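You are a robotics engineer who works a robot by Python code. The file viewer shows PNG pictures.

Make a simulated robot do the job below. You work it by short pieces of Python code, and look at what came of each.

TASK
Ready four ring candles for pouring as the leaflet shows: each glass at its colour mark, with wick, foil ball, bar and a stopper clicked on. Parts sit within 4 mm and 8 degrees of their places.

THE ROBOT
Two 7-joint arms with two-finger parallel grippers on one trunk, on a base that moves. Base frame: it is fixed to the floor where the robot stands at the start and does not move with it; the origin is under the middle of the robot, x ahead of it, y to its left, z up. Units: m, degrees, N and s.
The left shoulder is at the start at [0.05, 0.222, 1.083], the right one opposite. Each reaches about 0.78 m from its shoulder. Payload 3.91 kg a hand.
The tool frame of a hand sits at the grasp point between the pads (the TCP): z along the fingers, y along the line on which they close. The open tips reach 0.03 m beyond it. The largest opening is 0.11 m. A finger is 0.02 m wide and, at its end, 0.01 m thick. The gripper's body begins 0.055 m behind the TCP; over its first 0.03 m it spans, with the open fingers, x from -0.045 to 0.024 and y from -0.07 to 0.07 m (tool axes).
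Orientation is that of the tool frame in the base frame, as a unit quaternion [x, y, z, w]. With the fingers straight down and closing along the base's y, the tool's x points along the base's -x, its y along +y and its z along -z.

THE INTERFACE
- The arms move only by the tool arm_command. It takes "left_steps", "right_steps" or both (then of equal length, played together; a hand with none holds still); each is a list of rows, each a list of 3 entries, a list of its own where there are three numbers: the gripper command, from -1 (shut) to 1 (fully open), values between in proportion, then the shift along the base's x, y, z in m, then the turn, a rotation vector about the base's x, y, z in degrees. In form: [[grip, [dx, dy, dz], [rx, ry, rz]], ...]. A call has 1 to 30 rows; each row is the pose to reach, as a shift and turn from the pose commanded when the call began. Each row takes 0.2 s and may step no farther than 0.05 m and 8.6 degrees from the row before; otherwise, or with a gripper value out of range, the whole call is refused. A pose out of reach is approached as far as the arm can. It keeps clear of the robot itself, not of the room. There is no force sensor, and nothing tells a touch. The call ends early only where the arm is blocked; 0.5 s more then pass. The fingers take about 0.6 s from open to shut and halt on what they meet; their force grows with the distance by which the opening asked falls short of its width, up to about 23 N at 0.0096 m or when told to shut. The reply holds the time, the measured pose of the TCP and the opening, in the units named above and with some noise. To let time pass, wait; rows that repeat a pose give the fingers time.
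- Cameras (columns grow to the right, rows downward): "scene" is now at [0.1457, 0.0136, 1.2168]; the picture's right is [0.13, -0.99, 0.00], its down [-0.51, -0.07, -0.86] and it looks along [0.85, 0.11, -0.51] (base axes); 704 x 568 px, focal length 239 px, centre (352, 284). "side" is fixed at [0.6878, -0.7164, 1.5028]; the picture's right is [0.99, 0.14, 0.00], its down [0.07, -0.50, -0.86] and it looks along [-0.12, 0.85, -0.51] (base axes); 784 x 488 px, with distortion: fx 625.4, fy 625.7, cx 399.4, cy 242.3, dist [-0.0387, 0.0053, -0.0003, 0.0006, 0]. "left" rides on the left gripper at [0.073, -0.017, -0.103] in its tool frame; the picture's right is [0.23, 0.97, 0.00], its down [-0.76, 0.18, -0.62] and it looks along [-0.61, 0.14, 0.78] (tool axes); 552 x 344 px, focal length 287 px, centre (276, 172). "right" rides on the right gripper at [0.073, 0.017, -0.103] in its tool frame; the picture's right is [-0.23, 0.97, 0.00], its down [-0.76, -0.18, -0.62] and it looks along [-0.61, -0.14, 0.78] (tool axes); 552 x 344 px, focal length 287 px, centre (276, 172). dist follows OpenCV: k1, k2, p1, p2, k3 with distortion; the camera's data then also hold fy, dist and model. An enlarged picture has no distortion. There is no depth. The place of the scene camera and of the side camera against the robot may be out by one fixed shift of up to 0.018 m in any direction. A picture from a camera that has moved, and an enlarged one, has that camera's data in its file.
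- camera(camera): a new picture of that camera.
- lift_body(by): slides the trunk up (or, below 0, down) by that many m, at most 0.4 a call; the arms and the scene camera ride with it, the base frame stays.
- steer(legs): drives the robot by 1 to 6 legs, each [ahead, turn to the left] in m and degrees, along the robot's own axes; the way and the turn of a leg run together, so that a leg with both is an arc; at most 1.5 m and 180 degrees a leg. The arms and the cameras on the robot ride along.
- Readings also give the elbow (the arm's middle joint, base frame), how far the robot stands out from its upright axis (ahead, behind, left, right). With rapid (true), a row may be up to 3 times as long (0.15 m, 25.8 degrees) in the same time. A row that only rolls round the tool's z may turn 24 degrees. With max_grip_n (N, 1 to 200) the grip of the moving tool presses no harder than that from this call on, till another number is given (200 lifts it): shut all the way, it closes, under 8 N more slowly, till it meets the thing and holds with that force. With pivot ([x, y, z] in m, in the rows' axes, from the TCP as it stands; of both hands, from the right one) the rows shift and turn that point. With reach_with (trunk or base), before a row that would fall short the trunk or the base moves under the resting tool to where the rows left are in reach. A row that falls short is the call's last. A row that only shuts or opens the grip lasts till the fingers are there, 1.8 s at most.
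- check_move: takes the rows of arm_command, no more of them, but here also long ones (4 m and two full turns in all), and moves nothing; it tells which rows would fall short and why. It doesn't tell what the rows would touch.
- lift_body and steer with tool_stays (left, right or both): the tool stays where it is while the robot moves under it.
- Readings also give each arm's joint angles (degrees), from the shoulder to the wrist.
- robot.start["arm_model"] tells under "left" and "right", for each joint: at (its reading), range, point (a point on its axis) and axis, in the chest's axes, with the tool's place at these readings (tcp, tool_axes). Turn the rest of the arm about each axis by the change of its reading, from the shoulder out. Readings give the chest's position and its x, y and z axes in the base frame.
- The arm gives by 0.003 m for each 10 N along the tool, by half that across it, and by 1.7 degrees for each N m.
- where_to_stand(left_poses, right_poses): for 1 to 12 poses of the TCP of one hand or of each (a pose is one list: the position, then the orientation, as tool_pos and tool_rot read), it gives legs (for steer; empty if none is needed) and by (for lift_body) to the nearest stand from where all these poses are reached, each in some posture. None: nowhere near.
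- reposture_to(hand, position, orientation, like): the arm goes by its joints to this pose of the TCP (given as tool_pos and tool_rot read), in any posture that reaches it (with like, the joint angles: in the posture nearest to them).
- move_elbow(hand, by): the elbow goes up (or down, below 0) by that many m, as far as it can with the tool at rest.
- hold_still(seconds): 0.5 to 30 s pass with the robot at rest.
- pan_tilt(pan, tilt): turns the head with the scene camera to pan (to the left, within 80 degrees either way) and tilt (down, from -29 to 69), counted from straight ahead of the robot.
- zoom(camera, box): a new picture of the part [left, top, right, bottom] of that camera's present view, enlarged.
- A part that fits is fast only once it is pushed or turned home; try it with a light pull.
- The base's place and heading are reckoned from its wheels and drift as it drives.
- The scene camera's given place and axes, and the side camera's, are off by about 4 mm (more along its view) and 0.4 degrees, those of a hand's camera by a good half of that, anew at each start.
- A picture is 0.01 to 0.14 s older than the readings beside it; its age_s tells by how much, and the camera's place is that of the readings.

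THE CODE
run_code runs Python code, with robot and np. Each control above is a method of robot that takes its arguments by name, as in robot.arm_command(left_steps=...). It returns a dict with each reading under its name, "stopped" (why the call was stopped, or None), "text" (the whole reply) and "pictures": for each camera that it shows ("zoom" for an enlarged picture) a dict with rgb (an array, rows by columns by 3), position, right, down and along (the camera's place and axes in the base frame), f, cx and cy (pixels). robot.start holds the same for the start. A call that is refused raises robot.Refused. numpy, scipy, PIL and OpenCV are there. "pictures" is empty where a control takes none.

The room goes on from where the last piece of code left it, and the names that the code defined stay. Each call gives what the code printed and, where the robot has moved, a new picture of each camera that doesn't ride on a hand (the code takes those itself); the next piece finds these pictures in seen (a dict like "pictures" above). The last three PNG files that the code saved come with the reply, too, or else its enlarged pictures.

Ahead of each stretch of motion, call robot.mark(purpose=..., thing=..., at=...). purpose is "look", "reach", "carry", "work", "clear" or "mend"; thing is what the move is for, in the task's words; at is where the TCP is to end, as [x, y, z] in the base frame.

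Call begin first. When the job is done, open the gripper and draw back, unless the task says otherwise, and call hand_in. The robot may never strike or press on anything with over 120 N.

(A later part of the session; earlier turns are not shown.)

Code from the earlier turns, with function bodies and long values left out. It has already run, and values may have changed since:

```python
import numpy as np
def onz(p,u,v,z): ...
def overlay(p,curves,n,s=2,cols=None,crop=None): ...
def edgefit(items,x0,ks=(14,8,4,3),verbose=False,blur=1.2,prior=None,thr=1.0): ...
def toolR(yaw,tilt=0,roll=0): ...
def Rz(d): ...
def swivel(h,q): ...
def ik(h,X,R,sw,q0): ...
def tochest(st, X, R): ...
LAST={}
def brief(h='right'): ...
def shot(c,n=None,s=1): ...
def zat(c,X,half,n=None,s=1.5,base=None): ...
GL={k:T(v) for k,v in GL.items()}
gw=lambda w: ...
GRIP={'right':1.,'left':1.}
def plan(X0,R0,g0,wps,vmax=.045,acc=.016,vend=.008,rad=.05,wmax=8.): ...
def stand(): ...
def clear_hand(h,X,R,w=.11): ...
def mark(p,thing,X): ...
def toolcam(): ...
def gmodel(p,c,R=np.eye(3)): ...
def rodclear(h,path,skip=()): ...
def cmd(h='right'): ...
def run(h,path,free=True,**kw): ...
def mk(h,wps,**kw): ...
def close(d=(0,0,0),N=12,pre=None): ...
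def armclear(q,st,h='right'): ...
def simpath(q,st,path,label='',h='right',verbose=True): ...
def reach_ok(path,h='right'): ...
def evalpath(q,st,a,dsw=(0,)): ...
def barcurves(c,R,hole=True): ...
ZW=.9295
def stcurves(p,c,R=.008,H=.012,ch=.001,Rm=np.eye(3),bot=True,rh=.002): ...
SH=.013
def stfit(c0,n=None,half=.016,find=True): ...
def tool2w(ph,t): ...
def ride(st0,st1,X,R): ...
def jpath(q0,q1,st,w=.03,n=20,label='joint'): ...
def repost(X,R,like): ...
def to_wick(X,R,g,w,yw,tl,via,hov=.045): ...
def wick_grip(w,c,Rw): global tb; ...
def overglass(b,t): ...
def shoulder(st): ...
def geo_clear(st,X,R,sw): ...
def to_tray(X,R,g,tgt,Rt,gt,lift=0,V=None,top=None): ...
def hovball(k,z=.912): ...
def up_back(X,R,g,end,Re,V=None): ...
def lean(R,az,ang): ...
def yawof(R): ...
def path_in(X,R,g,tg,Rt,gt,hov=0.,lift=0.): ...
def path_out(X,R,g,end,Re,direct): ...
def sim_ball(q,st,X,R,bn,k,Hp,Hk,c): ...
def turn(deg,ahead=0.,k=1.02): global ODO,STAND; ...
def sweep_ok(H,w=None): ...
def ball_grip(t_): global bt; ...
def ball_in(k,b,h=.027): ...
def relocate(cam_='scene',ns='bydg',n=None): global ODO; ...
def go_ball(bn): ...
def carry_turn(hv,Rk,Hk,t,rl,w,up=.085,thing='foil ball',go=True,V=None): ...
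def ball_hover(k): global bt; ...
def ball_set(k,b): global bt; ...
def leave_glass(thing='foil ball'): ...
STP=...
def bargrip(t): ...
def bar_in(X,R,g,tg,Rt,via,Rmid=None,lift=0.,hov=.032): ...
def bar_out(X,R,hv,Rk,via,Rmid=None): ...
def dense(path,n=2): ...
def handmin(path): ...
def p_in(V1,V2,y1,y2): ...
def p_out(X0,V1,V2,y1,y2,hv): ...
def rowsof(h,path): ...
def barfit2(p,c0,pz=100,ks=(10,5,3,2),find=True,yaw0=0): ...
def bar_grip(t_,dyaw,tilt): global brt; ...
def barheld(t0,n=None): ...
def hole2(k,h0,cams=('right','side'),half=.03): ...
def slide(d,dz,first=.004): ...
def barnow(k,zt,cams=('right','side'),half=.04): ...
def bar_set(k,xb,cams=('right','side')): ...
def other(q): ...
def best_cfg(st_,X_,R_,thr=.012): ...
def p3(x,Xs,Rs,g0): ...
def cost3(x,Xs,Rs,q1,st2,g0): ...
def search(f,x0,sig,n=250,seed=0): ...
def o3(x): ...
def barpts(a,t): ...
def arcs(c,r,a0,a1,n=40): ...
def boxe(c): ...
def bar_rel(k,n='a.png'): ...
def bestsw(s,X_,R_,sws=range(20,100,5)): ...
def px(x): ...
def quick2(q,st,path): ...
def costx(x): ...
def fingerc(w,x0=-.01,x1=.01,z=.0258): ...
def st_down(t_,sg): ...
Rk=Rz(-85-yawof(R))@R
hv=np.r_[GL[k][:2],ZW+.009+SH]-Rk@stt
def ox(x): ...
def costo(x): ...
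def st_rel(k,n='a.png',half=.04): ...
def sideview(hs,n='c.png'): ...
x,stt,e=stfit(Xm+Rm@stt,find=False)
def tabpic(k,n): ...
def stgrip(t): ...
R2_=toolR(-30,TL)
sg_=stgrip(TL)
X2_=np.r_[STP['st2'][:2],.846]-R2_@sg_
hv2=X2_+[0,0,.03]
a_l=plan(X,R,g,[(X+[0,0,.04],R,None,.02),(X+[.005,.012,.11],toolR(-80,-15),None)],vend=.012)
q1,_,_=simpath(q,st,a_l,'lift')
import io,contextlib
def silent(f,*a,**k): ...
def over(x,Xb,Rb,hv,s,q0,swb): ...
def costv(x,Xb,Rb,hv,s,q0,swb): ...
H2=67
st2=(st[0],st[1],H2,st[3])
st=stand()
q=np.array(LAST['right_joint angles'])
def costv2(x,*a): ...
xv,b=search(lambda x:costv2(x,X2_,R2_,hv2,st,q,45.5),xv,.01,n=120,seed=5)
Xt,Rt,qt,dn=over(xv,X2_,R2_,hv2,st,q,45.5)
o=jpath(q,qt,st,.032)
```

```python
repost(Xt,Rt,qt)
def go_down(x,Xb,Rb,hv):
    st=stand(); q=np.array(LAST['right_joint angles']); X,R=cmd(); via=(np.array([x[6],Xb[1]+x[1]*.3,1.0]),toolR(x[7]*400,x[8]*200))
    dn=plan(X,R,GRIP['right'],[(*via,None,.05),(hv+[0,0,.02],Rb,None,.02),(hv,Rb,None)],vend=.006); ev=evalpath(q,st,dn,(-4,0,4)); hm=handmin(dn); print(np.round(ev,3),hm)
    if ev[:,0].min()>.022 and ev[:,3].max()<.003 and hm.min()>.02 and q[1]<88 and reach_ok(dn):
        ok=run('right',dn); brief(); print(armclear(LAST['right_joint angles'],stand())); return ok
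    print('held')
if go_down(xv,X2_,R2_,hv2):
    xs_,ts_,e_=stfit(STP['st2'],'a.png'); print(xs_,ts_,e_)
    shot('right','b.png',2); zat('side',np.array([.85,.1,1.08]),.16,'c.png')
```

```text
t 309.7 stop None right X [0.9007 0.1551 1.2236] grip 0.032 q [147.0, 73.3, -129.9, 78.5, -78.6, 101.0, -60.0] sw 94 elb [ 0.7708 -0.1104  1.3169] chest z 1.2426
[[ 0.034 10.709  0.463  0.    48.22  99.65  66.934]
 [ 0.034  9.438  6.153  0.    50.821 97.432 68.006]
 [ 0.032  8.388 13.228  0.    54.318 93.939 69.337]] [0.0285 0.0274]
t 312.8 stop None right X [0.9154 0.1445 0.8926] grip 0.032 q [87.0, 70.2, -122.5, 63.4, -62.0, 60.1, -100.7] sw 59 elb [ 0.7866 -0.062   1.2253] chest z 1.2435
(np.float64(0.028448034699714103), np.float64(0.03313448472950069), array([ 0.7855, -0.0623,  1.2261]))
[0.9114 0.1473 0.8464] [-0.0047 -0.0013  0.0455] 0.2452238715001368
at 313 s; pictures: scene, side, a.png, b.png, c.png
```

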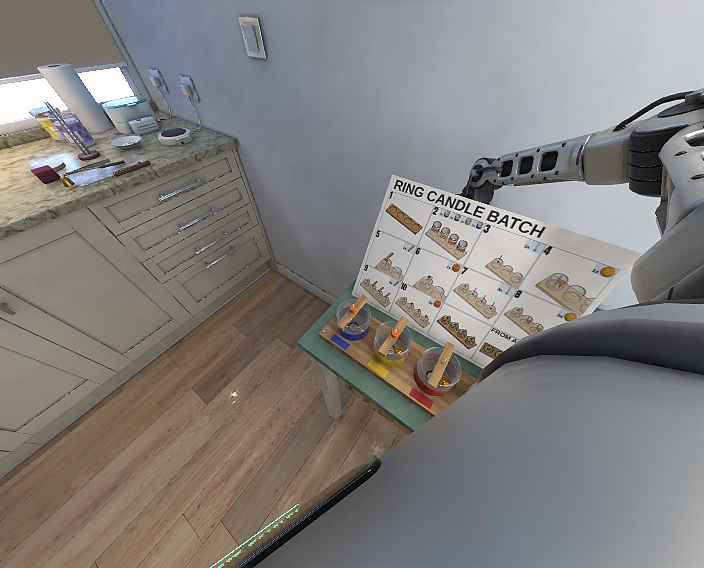

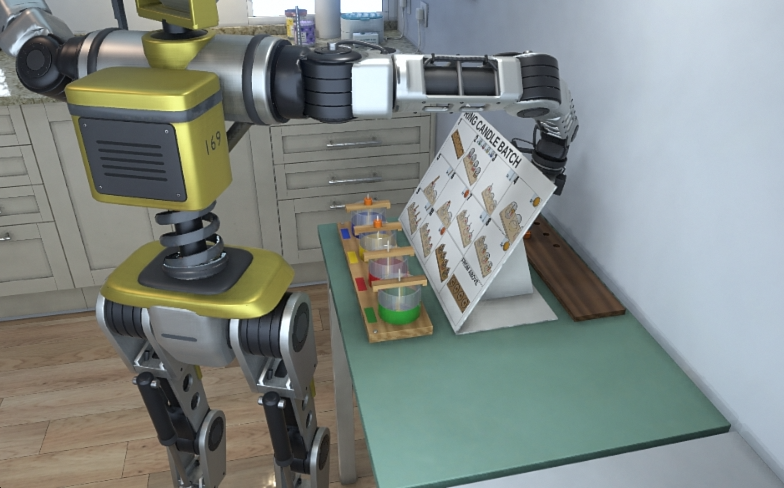

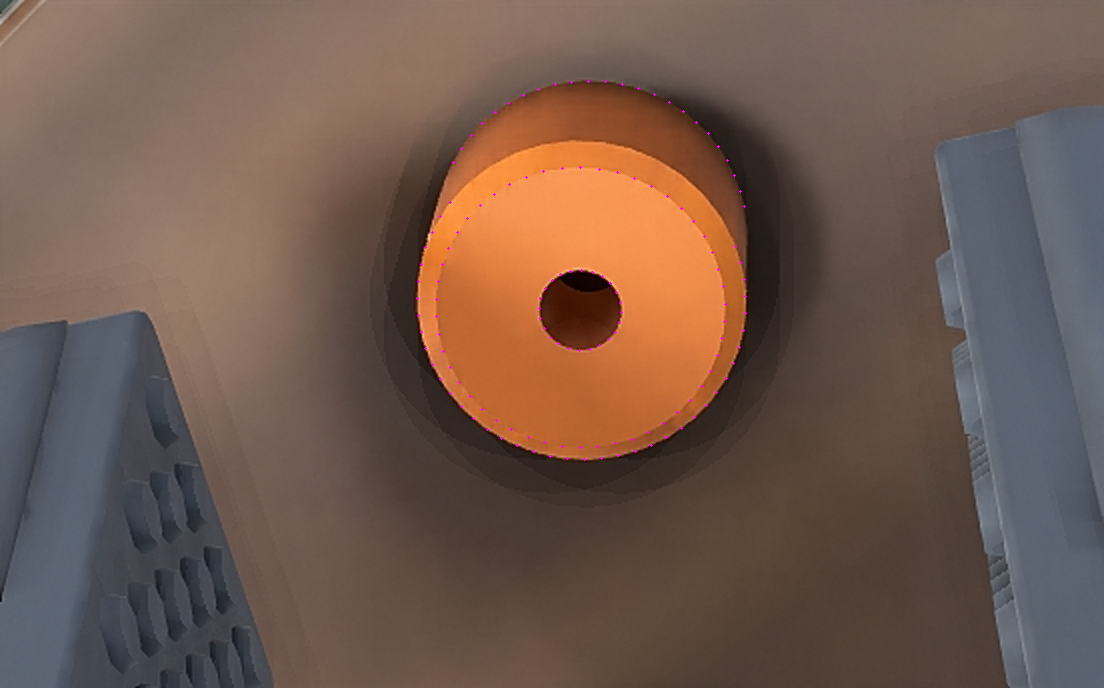

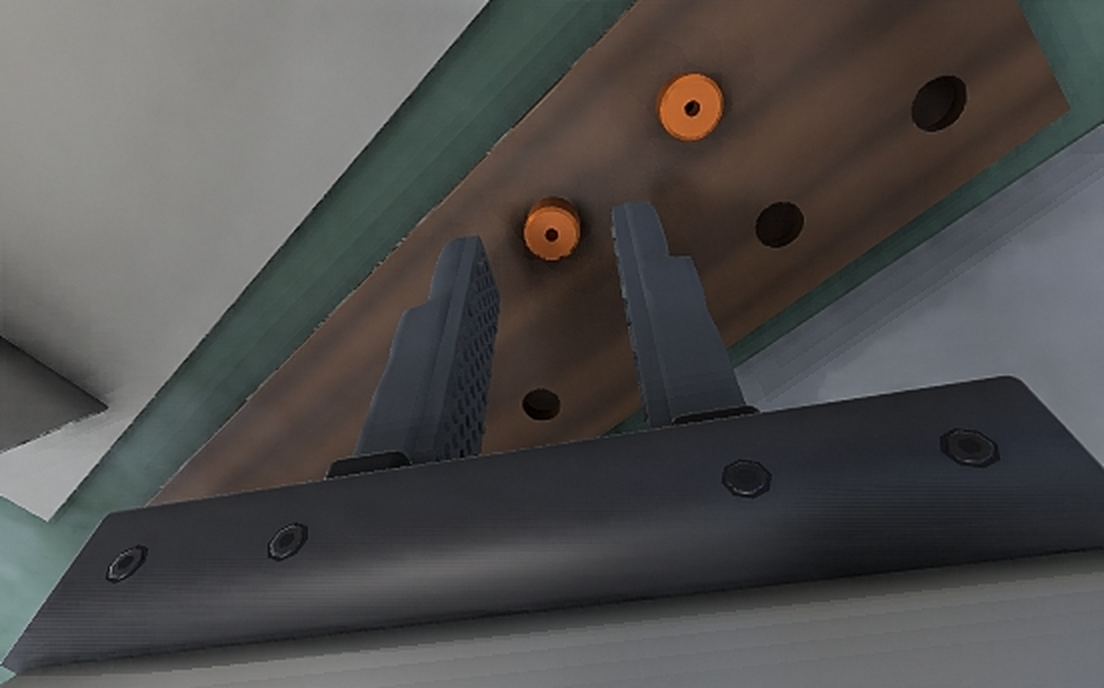

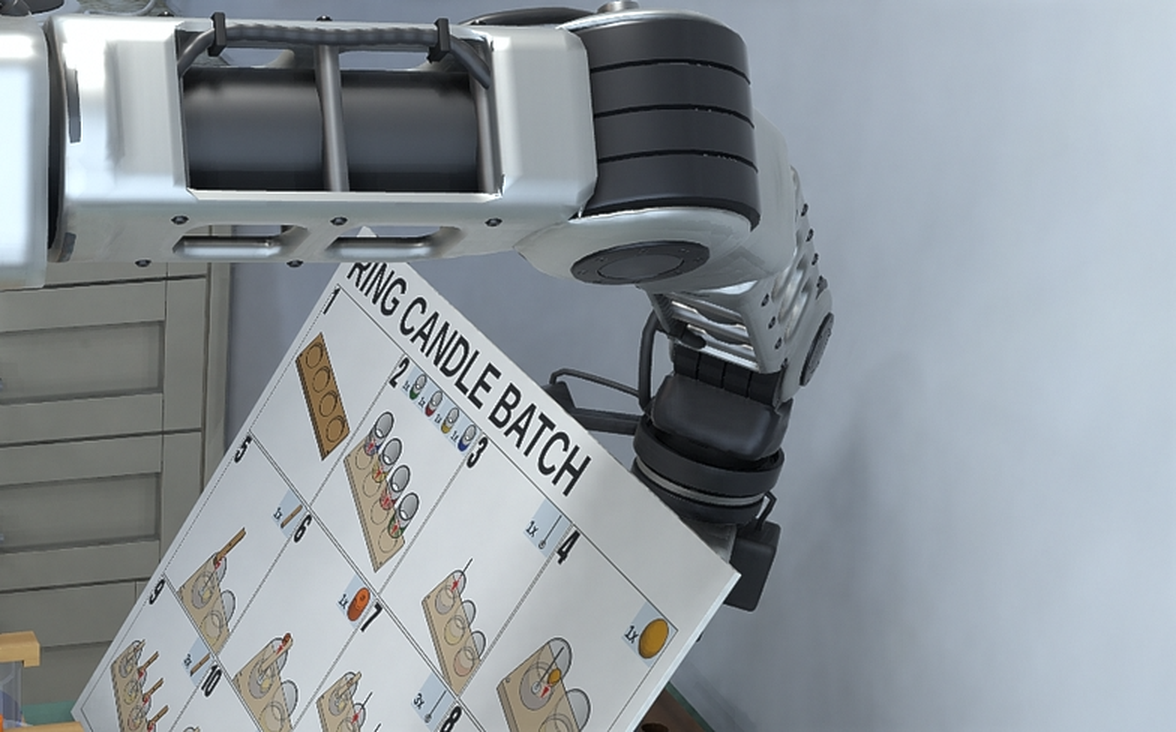

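```python
xs3,_,e3=stfit(STP['st3']); print('st3',xs3,e3,xs3-xs_)
X,R=cmd(); Xb=X+R@(ts_-sg_); st=stand(); q=np.array(LAST['right_joint angles']); print(Xb)
print(np.round(evalpath(q,st,plan(X,R,GRIP['right'],[(Xb,R,None)]),(-10,-6,-3,0,2)),3))
p=shot('right'); print(onz(p,52,204,.8255),onz(p,24,260,.8255))
```

```text
st3 [0.9112 0.1974 0.8463] 0.23362414568079506 [-0.0001  0.0501 -0.0002]
[0.9136 0.1431 0.864 ]
[[ 0.018 24.234  6.893  0.    45.346 90.873 64.596]
 [ 0.016 22.787 13.381  0.    49.198 87.723 65.971]
 [ 0.014 21.796 18.738  0.    52.18  84.92  66.928]
 [ 0.012 20.91  24.533  0.    55.236 81.711 67.798]
 [ 0.011 20.385 28.666  0.    57.326 79.325 68.319]]
[ 0.8467 -0.0416  0.8255] [ 0.8585 -0.1237  0.8255]
at 313 s; pictures: 1658_zoom.png
```

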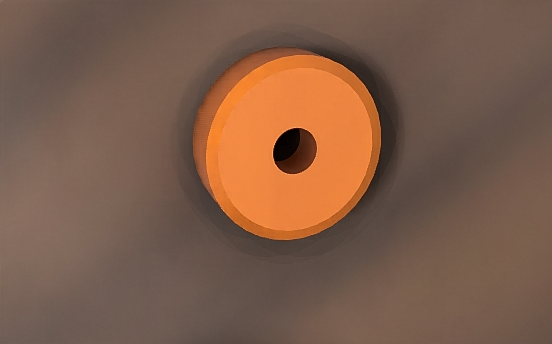

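```python
STP['st3']=np.array([.9112,.1965,.8463])
def st_pick(ts_,sg):
    global stt
    t2=st_down(ts_,sg)
    if t2 is None: return False
    Xm,Rm=toolcam(); d=Rm@(t2-sg)
    if np.abs(d).max()>.004: return False
    d=np.where(np.abs(d)>.0008,d,0); close(d,N=23,pre=gw(.026) if d.any() else None); brief()
    Xm,Rm=toolcam(); x,stt,e=stfit(Xm+Rm@sg,'a.png',find=False); print(stt*1000,e,Rm@(stt-sg)*1000); return True
print(st_pick(ts_,sg_)); print(armclear(LAST['right_joint angles'],stand()))
```

```text
down       n4 arm 0.012(r3) 0.034 hand 0.054 0.027 lim 24(J3 r0) sing 20 err 0.000 sw 55..58 end 55 [  82.   68. -122.   60.  -59.   56. -104.]
t 313.9 stop None right X [0.9148 0.1422 0.8643] grip 0.032 q [81.6, 67.9, -121.8, 60.2, -59.0, 56.7, -103.3] sw 56 elb [ 0.7858 -0.0507  1.213 ] chest z 1.2435
stopper in tool [-6.5505 -0.327  25.4074] 0.573721145116626 err(world) [ 3.9584 -2.7474 -9.2314]
False
(np.float64(0.012932853210159419), np.float64(0.034314843910277545), array([ 0.7846, -0.0522,  1.2139]))
at 314 s; pictures: scene, side, a.png
```

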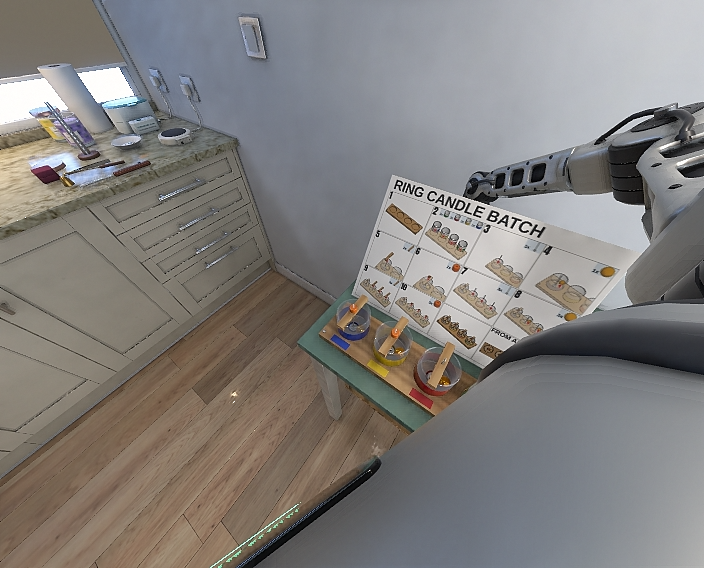

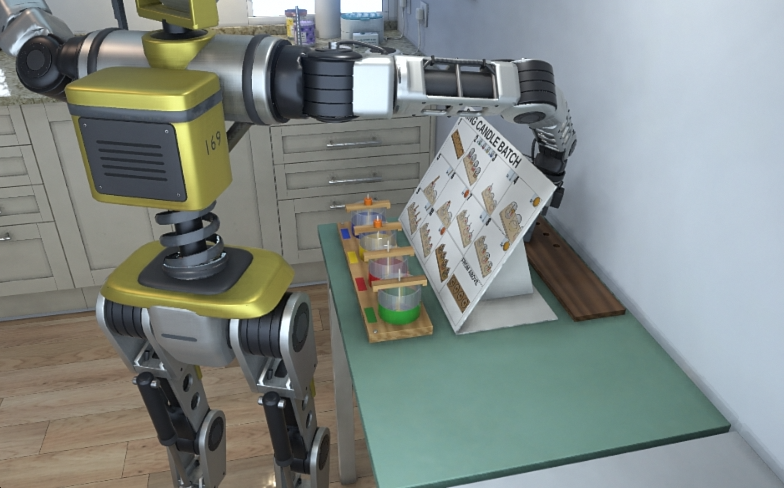

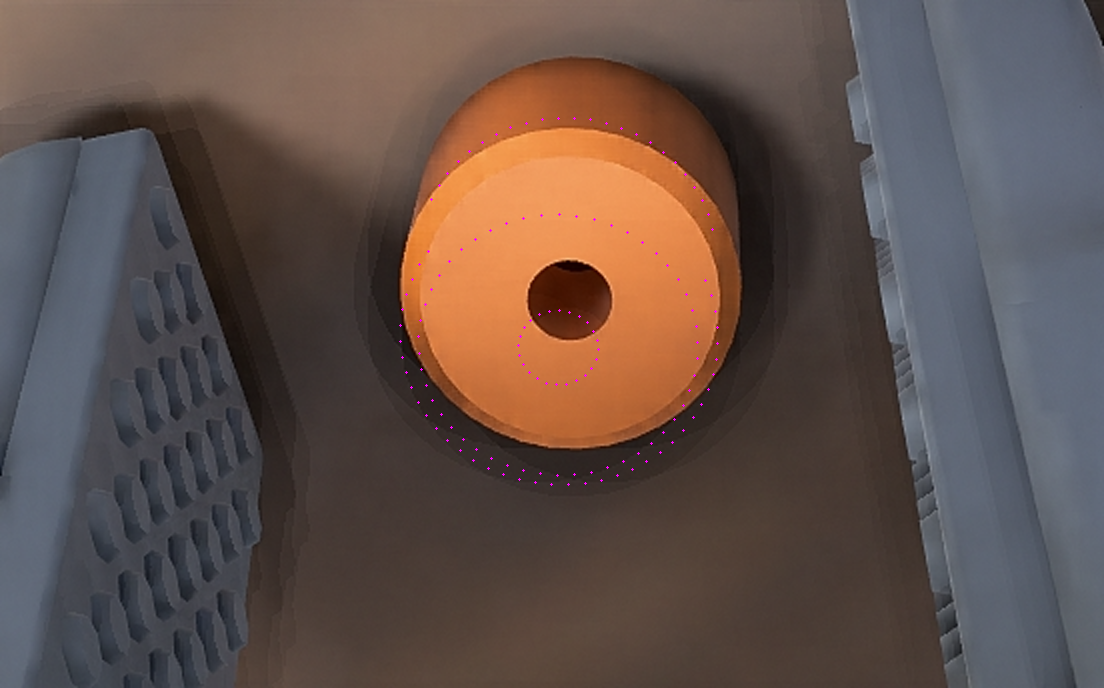

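```python
def st_close(sg):
    global stt
    Xm,Rm=toolcam(); x,t2,e=stfit(Xm+Rm@sg,'b.png',find=True); d=Rm@(t2-sg); print('in tool',t2*1000,e,d*1000)
    if np.abs(d).max()>.004 or e>.4: return False
    d=np.where(np.abs(d)>.0008,d,0); close(d,N=23,pre=gw(.026) if d.any() else None); brief()
    Xm,Rm=toolcam(); x,stt,e=stfit(Xm+Rm@sg,'a.png',find=True); print(stt*1000,e,Rm@(stt-sg)*1000); return True
print(st_close(sg_))
```

```text
in tool [ 0.3155  1.7236 18.1097] 0.23168890817395843 [ 0.2637  1.8346 -0.8673]
t 314.6 stop None right X [0.9125 0.1463 0.863 ] grip 0.0144 q [81.3, 67.4, -121.7, 59.9, -58.8, 56.6, -103.3] sw 56 elb [ 0.783  -0.0518  1.2124] chest z 1.2435
[-0.5099  0.0043 16.8626] 0.2528361497289936 [ 0.2917 -0.1631  0.2285]
True
at 315 s; pictures: scene, side, b.png, a.png
```

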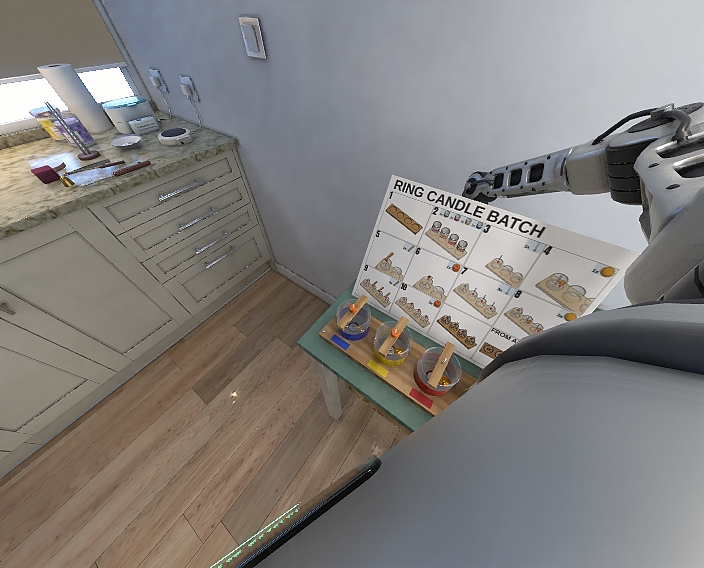

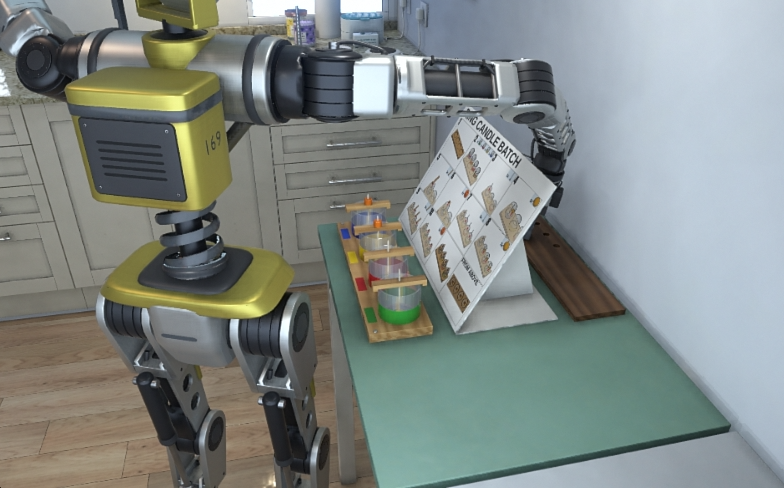

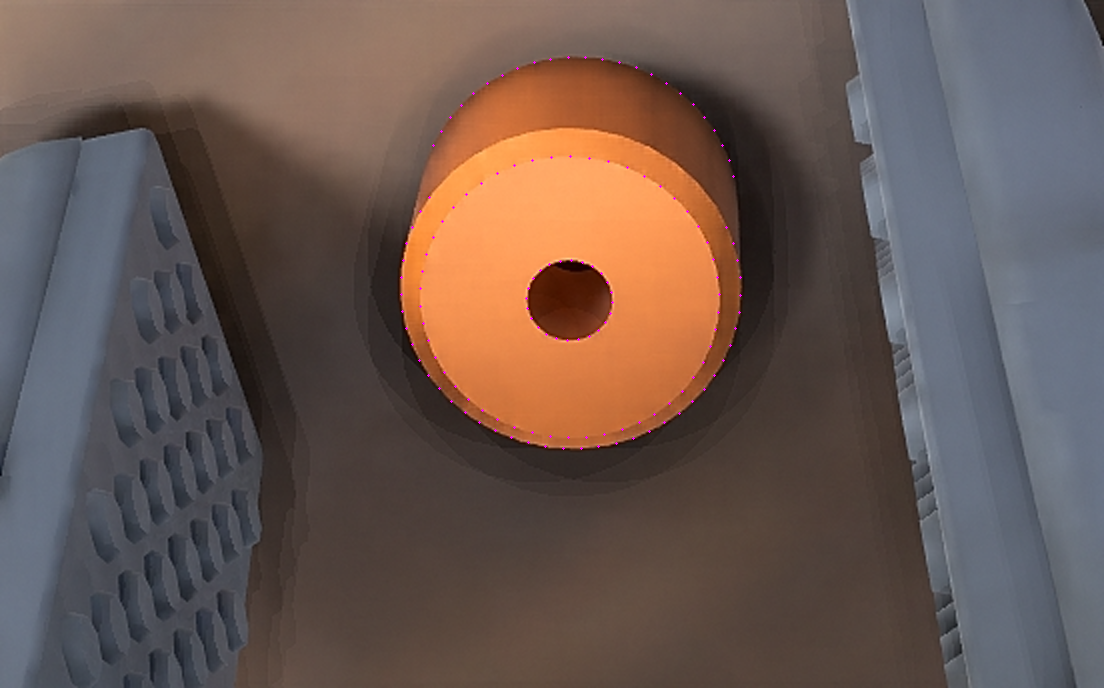

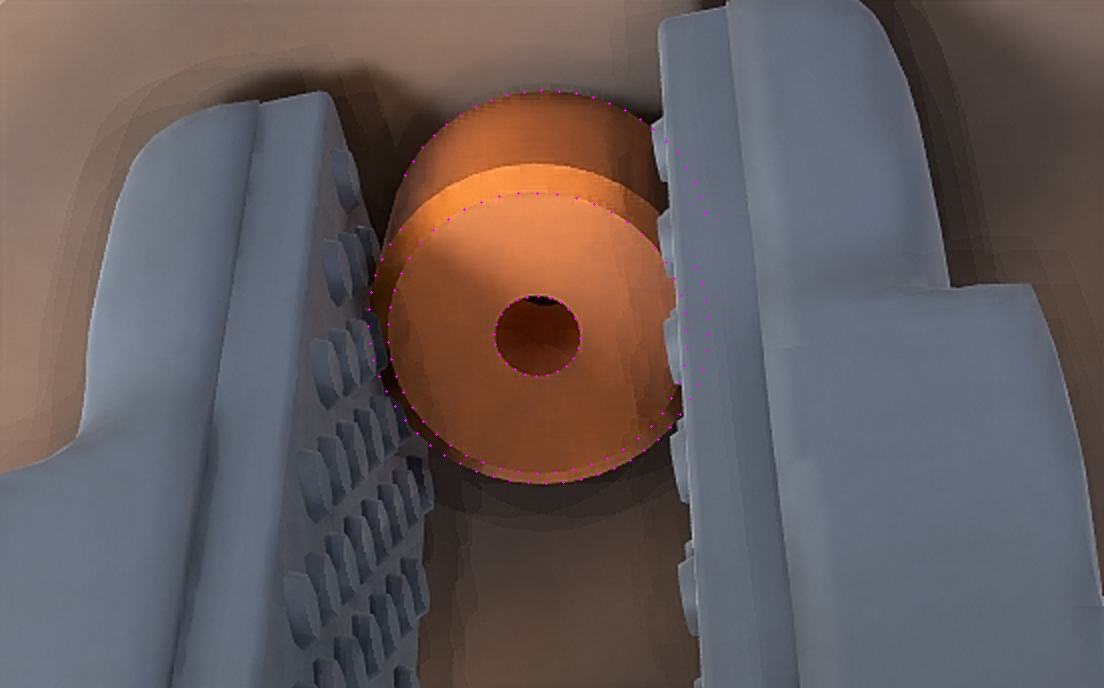

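```python
def carry_plan(k,Hk,x0,n=300,seed=0):
    global hv,Rk
    st=stand(); q=np.array(LAST['right_joint angles']); X,R=cmd(); g=GRIP['right']; st2=(st[0],st[1],Hk,st[3])
    Rk=Rz(-85-yawof(R))@R; hv=np.r_[GL[k][:2],ZW+.009+SH]-Rk@stt
    C,Rc=ride(st2,st,hv+[0,0,.05],lean(Rk,-85,5))
    def f(x): return plan(X,R,g,[(X+[0,0,.05],R,None,.02),(np.array([x[0],X[1],1.0]),toolR(x[1]*400,x[2]*200),None,.05),(x[3:6],lean(toolR(x[6]*400,x[7]*200),0,x[8]*200),None,.08),(x[9:12],lean(toolR(x[12]*400,x[13]*200),0,x[14]*200),None,.1),(C,Rc,None)],vend=.012)
    def cost(x):
        try: a=[(X_,R_,gw(.016)) for X_,R_,_ in f(x)]
        except Exception: return 9,None
        qe,ac,lim,err,sg=quick2(q,st,a[1:]) ; hm=handmin(a); rc=min(rodclear('right',a[-5:]).values())
        c=len(a)*.01+10*max(0,.025-ac)+10*max(0,.031-hm[0])+10*max(0,.025-hm[1])+.03*max(0,5-lim)+50*err+10*max(0,.04-rc)+.02*max(0,8-sg)
        return c,(len(a),ac,hm,lim,err,rc,sg,np.round(qe),swivel('right',qe))
    x,b=search(cost,x0,.016,n=n,seed=seed); print(np.round(x,3),b); a=f(x)
    for X_,R_,g_ in a: print(np.round(X_,3),round(yawof(R_)),np.round(R_[:,2],2),np.round(clear_hand('right',X_,R_,.016),3))
    q1=simpath(q,st,[(X_,R_,gw(.016)) for X_,R_,_ in a],'carry')[0]; print(np.round(evalpath(q,st,a,(-6,-3,0,3,6)),3),reach_ok(a))
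    simpath(q1,st2,plan(hv+[0,0,.05],lean(Rk,-85,5),gw(.016),[(hv,Rk,None),(hv-[0,0,.036],Rk,None)]),'down')
    return x,a
xc,a=carry_plan('red',31,np.array([.912,-.1,-.055,.905,.17,1.18,-.13,-.04,.03,.70,.23,1.15,-.13,0,.02]))
```

```text
[ 0.912 -0.111 -0.056  0.899  0.184  1.168 -0.127 -0.072  0.017  0.699  0.204  1.187 -0.128  0.055  0.059] (np.float64(0.19000009516597874), (19, np.float64(0.034401039343762305), array([0.031 , 0.0255]), np.float64(7.271867458193611), np.float64(1.9033195746171645e-09), np.float64(0.089), np.float64(9.091863976970956), array([ 103.,   45., -112.,  136.,  -95.,   70.,   26.]), np.float64(76.04670785472378)))
[0.914 0.144 0.88 ] -30 [-0.15  0.08 -0.99] [0.057 0.027]
[0.914 0.144 0.912] -30 [-0.15  0.08 -0.99] [0.041 0.027]
[0.913 0.144 0.954] -37 [-0.15  0.11 -0.98] [0.031 0.028]
[0.912 0.147 0.998] -44 [-0.14  0.13 -0.98] [0.038 0.026]
[0.909 0.154 1.041] -46 [-0.13  0.15 -0.98] [0.031 0.028]
[0.906 0.164 1.083] -47 [-0.12  0.17 -0.98] [0.056 0.031]
[0.898 0.174 1.124] -49 [-0.11  0.18 -0.98] [0.059 0.04 ]
[0.873 0.184 1.158] -50 [-0.08  0.17 -0.98] [0.055 0.068]
[0.834 0.191 1.174] -51 [ 0.03  0.09 -1.  ] [0.055 0.117]
[0.791 0.195 1.178] -51 [ 0.12  0.01 -0.99] [0.062 0.165]
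[0.748 0.199 1.178] -52 [ 0.22 -0.07 -0.97] [0.075 0.215]
[0.706 0.202 1.169] -54 [ 0.32 -0.15 -0.94] [0.097 0.264]
[0.666 0.205 1.152] -53 [ 0.26 -0.11 -0.96] [0.122 0.299]
[0.63  0.206 1.128] -52 [ 0.2  -0.08 -0.98] [0.141 0.331]
[0.597 0.207 1.1  ] -51 [ 0.13 -0.04 -0.99] [0.157 0.36 ]
[0.564 0.208 1.071] -51 [ 0.07 -0.   -1.  ] [0.172 0.389]
[0.535 0.209 1.047] -50 [ 0.01  0.03 -1.  ] [0.183 0.415]
[0.514 0.209 1.029] -50 [-0.03  0.05 -1.  ] [0.189 0.431]
[0.502 0.209 1.018] -50 [-0.06  0.06 -1.  ] [0.192 0.441]
carry      n19 arm 0.021(r0) 0.034 hand 0.031 0.026 lim 7(J6 r11) sing 9 err 0.000 sw 58..95 end 76 [ 103.   45. -112.  136.  -95.   70.   26.]
[[  0.025  10.387   8.432   0.     67.061 113.08   40.976]
 [  0.023   9.608   8.431   0.     71.897 107.94   43.195]
 [  0.021   9.066   7.111   0.     76.316 102.846  44.886]
 [  0.019   8.688   4.138   0.     80.505  97.701  46.156]
 [  0.016   8.441   1.363   0.     84.53   92.514  47.045]] True
down       n4 arm 0.127(r3) 0.238 hand 0.078 0.359 lim 8(J4 r0) sing 43 err 0.000 sw 76..77 end 76 [  90.   45. -120.  132. -116.   60.   29.]
at 315 s; pictures: scene, side
```

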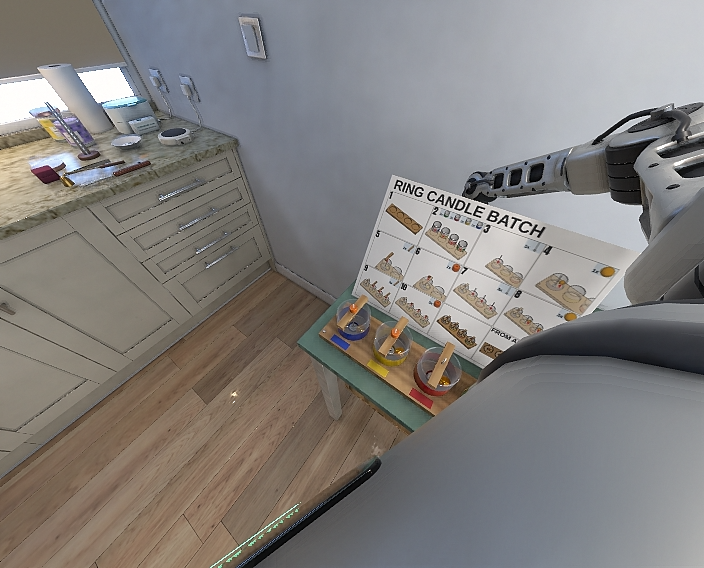

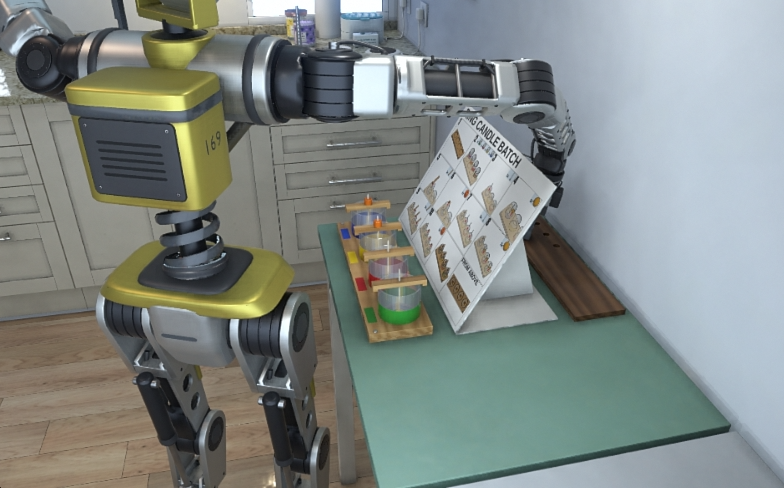

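```python
k='red'
def carry_go(k,a,Hk):
    mark('carry','stopper',hv-[0,0,.033])
    if not(reach_ok(a) and run('right',a)): return False
    brief()
    if not sweep_ok(Hk): return False
    turn(Hk-.7-stand()[2]); relocate(); brief()
    b=mk('right',[(hv+[0,0,.018],Rk,None,.01),(hv,Rk,None)],vmax=.025,acc=.01,vend=.005); qq,cl,lim=simpath(LAST['right_joint angles'],stand(),[(X_,R_,gw(.016)) for X_,R_,_ in b],'hover')
    if cl>.03 and lim>1.5 and reach_ok(b): ok=run('right',b); brief(); return ok
    return False
if carry_go(k,a,31):
    Xm,Rm=toolcam(); x,stt,e=stfit(Xm+Rm@stt,find=False); print(stt*1000,e,(x-GL[k])*1000)
    hs=st_rel(k); h2=sideview(hs)
```

```text
t 318.8 stop None right X [0.5009 0.2087 1.0183] grip 0.0143 q [103.5, 44.3, -112.5, 135.6, -94.5, 69.6, 26.2] sw 76 elb [0.758  0.0639 1.289 ] chest z 1.2436
sweep [0.123 0.361 0.135 0.19  0.06 ]
turned -34.5 None stand [ 0.2641 -0.0126 30.9264  1.2431]
{'b': 0.17, 'y': 0.49, 'd': 0.09, 'g': 0.11}
{'b': 0.11, 'y': 0.48, 'd': 0.12, 'g': 0.11}
odo [ 6.0142 -3.2768 -0.466  20.7274] rms 0.21772403586890265 stand [ 0.2647 -0.0107 30.9567  1.2431]
t 321.0 stop None right X [0.586  0.0344 1.0196] grip 0.0143 q [103.5, 44.5, -112.5, 135.7, -94.5, 69.7, 26.1] sw 76 elb [ 0.7115 -0.2334  1.285 ] chest z 1.2436
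hover      n4 arm 0.146(r3) 0.240 hand 0.096 0.359 lim 7(J4 r1) sing 42 err 0.000 sw 76..76 end 76 [  96.   47. -118.  136. -109.   62.   28.]
t 322.3 stop None right X [0.5858 0.0329 0.9704] grip 0.0143 q [95.2, 47.4, -116.9, 135.9, -109.1, 62.7, 27.6] sw 77 elb [ 0.7131 -0.2444  1.2536] chest z 1.2436
[-0.3278  0.0362 16.8383] 0.24395276790856357 [ -1.7759   0.5478 120.28  ]
shift [-2.2123 -0.2156 -0.9512] 0.27698438115993573 stopper [  0.4364   0.7634 121.2312]
side says [  0.3626   0.7634 123.1125] 0.2444255577040973
at 322 s; pictures: scene, side, a.png, c.png
```

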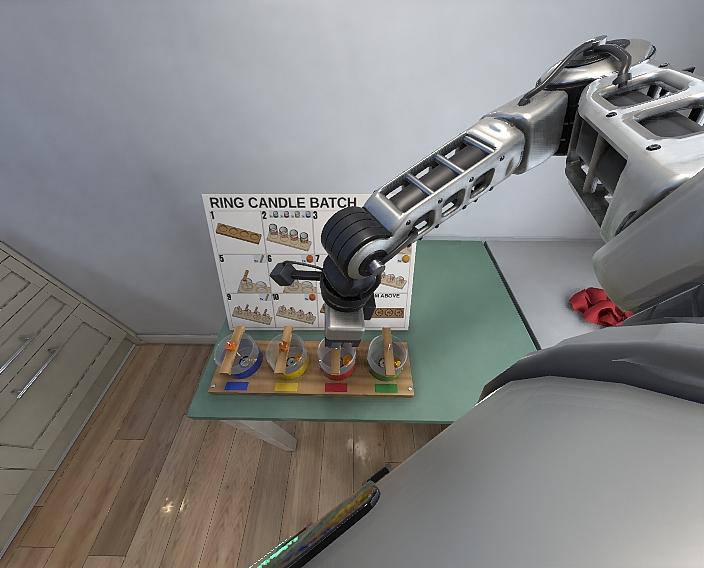

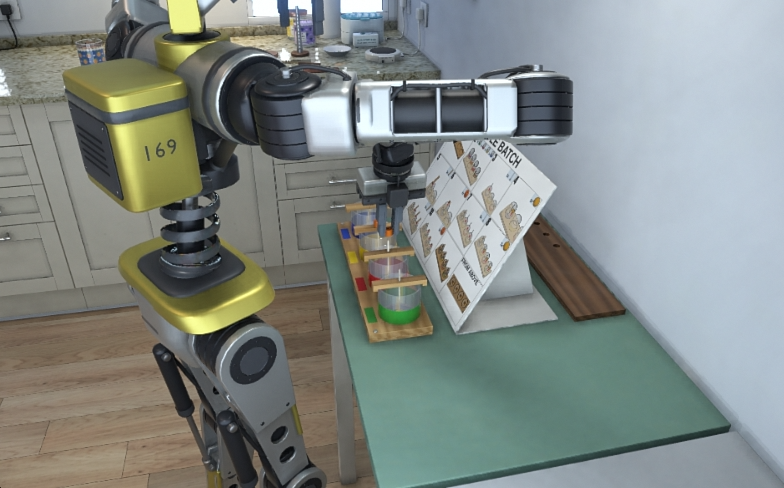

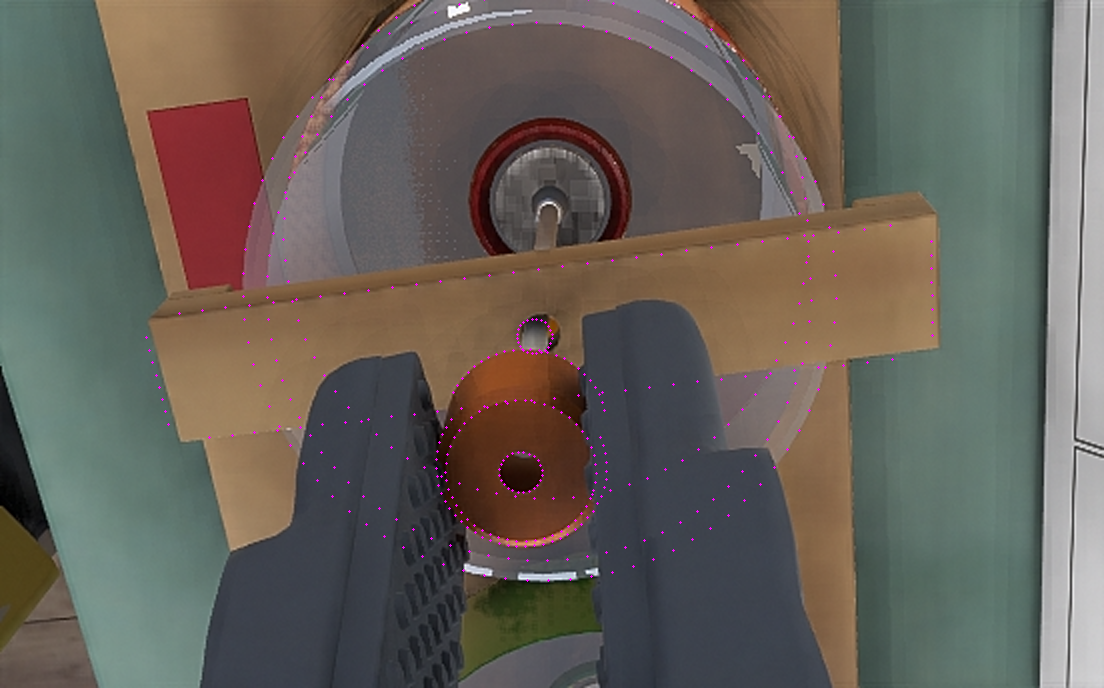

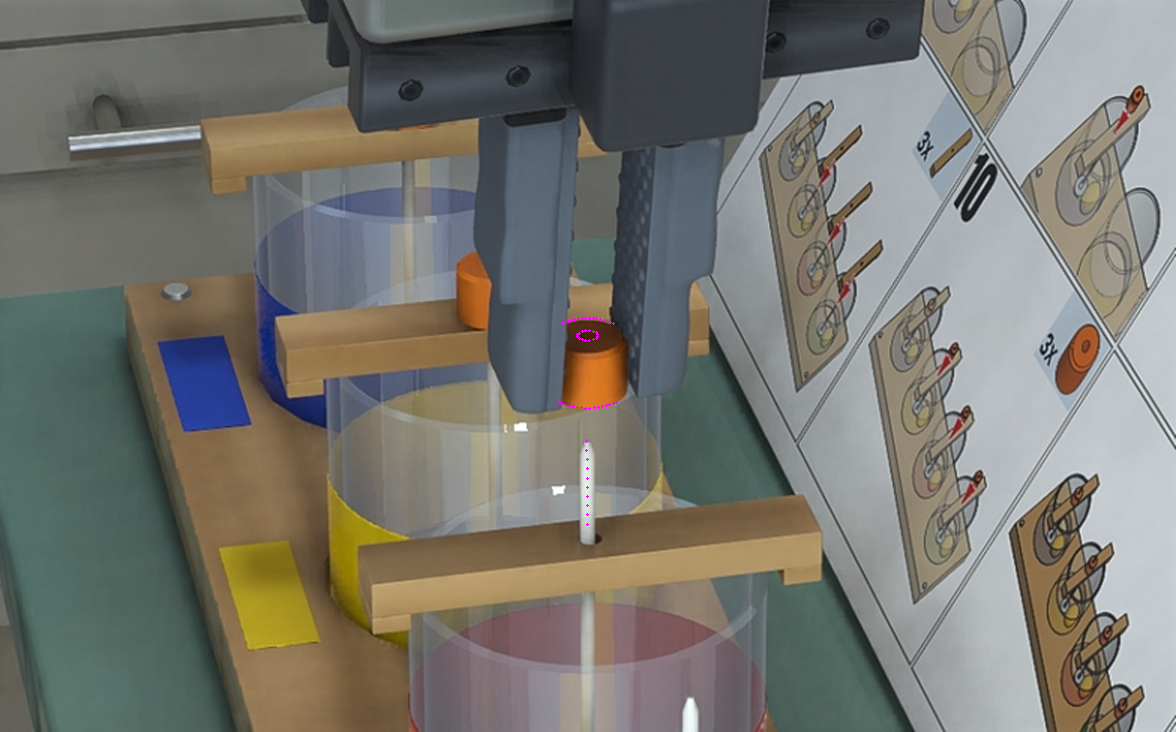

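```python
slide([-.0004,-.0011],-.0275)
Xm,Rm=toolcam(); x,stt,e=stfit(Xm+Rm@stt,find=False); print(stt*1000,e)
hs=st_rel(k); h2=sideview(hs)
```

```text
t 323.7 stop None right X [0.5837 0.0294 0.941 ] grip 0.0143 q [91.6, 46.2, -119.7, 133.8, -114.8, 60.2, 28.9] sw 76 elb [ 0.7143 -0.2383  1.2366] chest z 1.2436
[-0.3151  0.0338 16.8124] 0.23323868215948235
shift [-2.6366 -1.3017 -0.6791] 0.5684752779271951 stopper [ 1.6354  1.8849 93.2475]
side says [ 0.4268  1.8849 93.8313] 0.16002036781775736
at 324 s; pictures: scene, side, a.png, c.png
```

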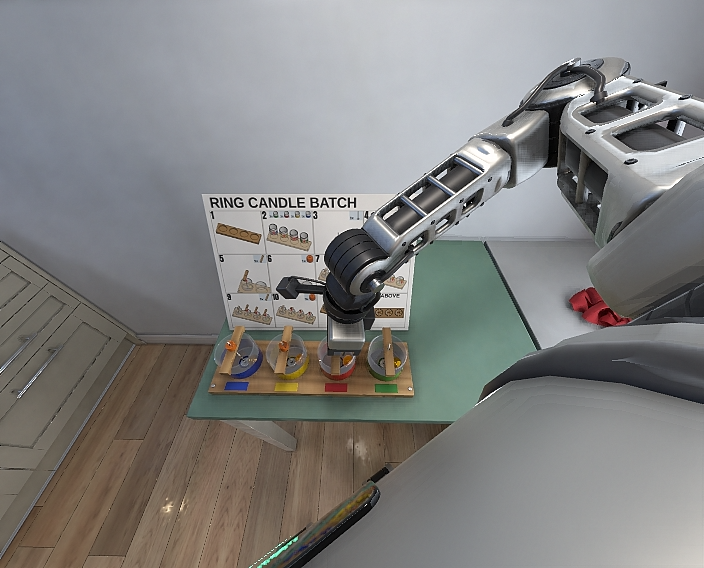

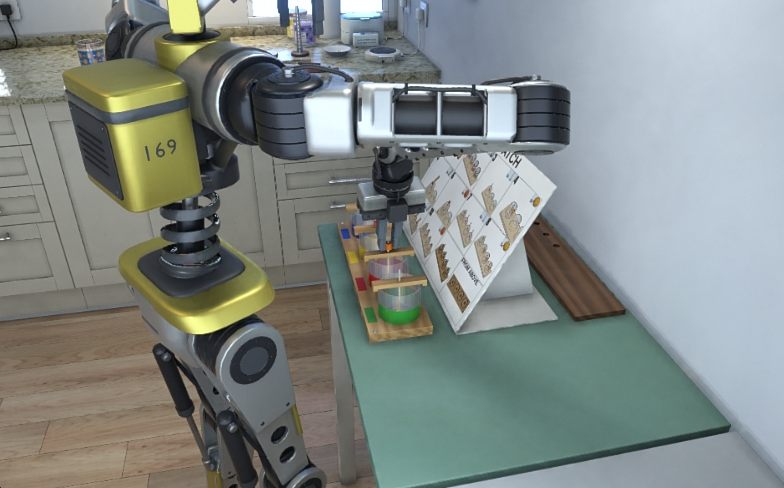

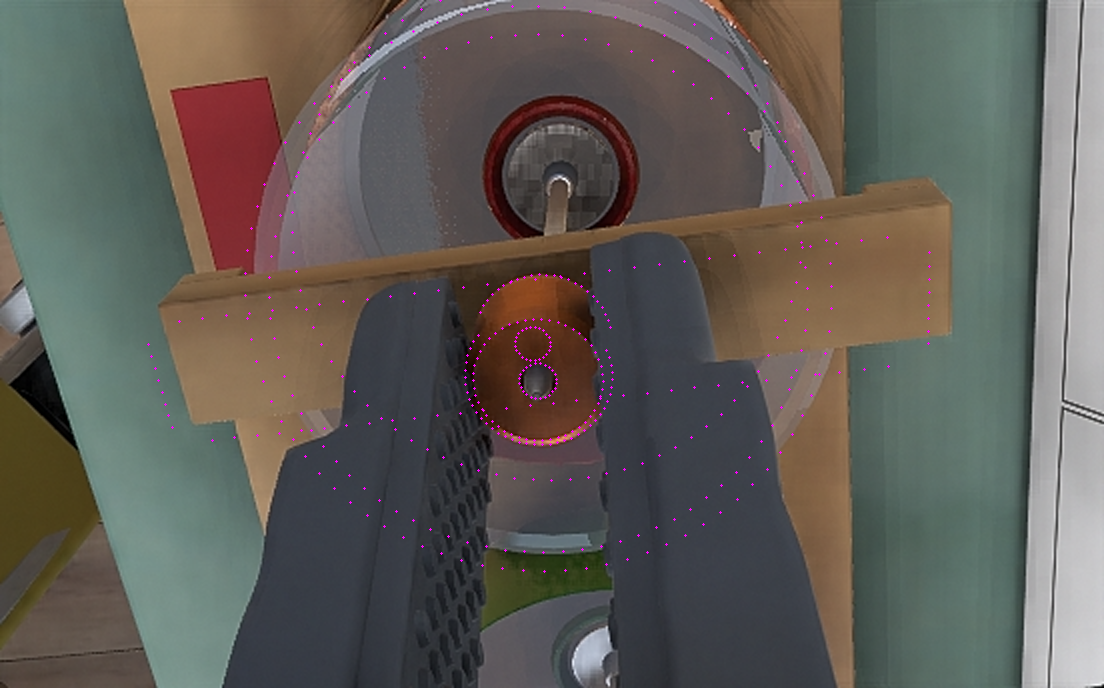

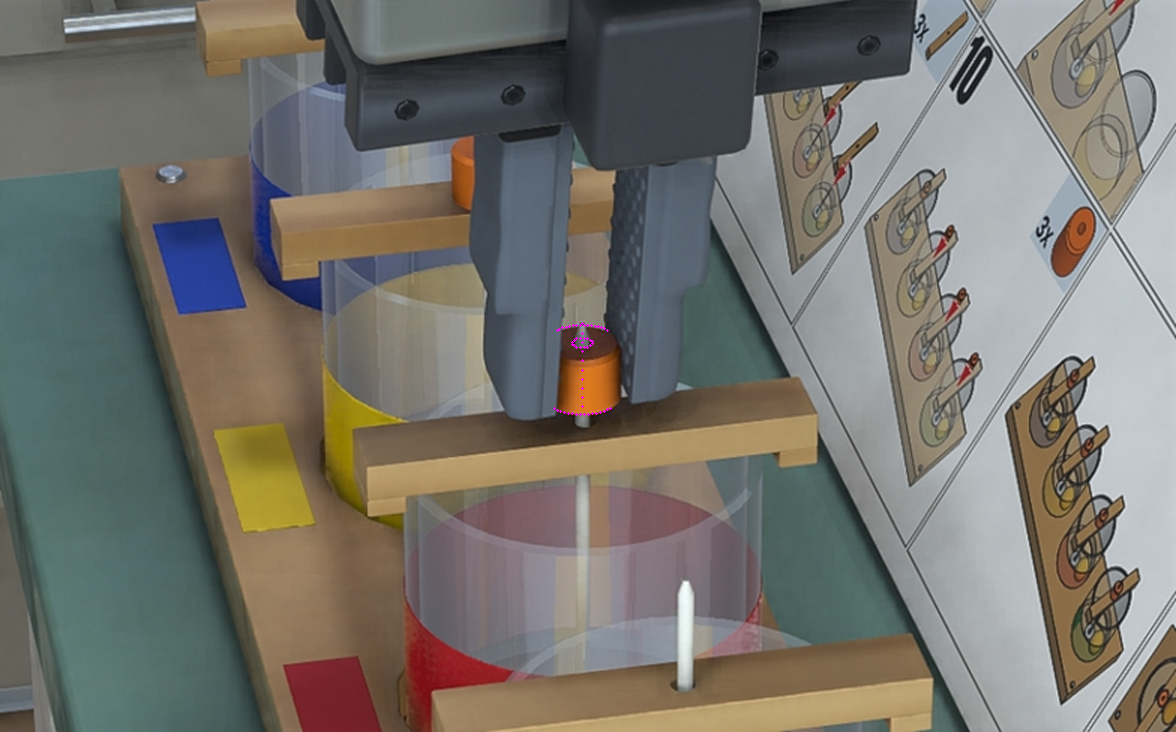

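```python
def st_rel(k,n='a.png',half=.045):
    """held stopper against the glass, both in one hand picture"""
    p=zat('right',np.r_[GL[k][:2],.9],half); h=tool2w(p,stt); best=None
    for x0 in([-.002,-.001,0],[0,.001,0],[-.002,.002,0],[0,-.002,0]):
        x,e=edgefit([(p,lambda x:gmodel(p,GL[k]+x))],x0,ks=(8,5,3,2),prior=lambda x:x[2]*200)
        if best is None or e<best[1]: best=(x,e)
    x,e=best; cb=GL[k]+[0,0,.0763]+x
    overlay(p,gmodel(p,GL[k]+x)+barcurves(cb,Rz(0))+stcurves(p,h,.008,SH),n,2); print('shift',x*1000,e,'stopper',(h-x-GL[k])*1000); return h-x
hs=st_rel(k); h2=sideview(hs)
```

```text
shift [-0.9044  1.1443 -0.968 ] 0.25105535465916434 stopper [-0.0969 -0.5611 93.5363]
side says [-0.1239 -0.5611 95.2909] 0.24980690762505245
at 324 s; pictures: a.png, c.png
```

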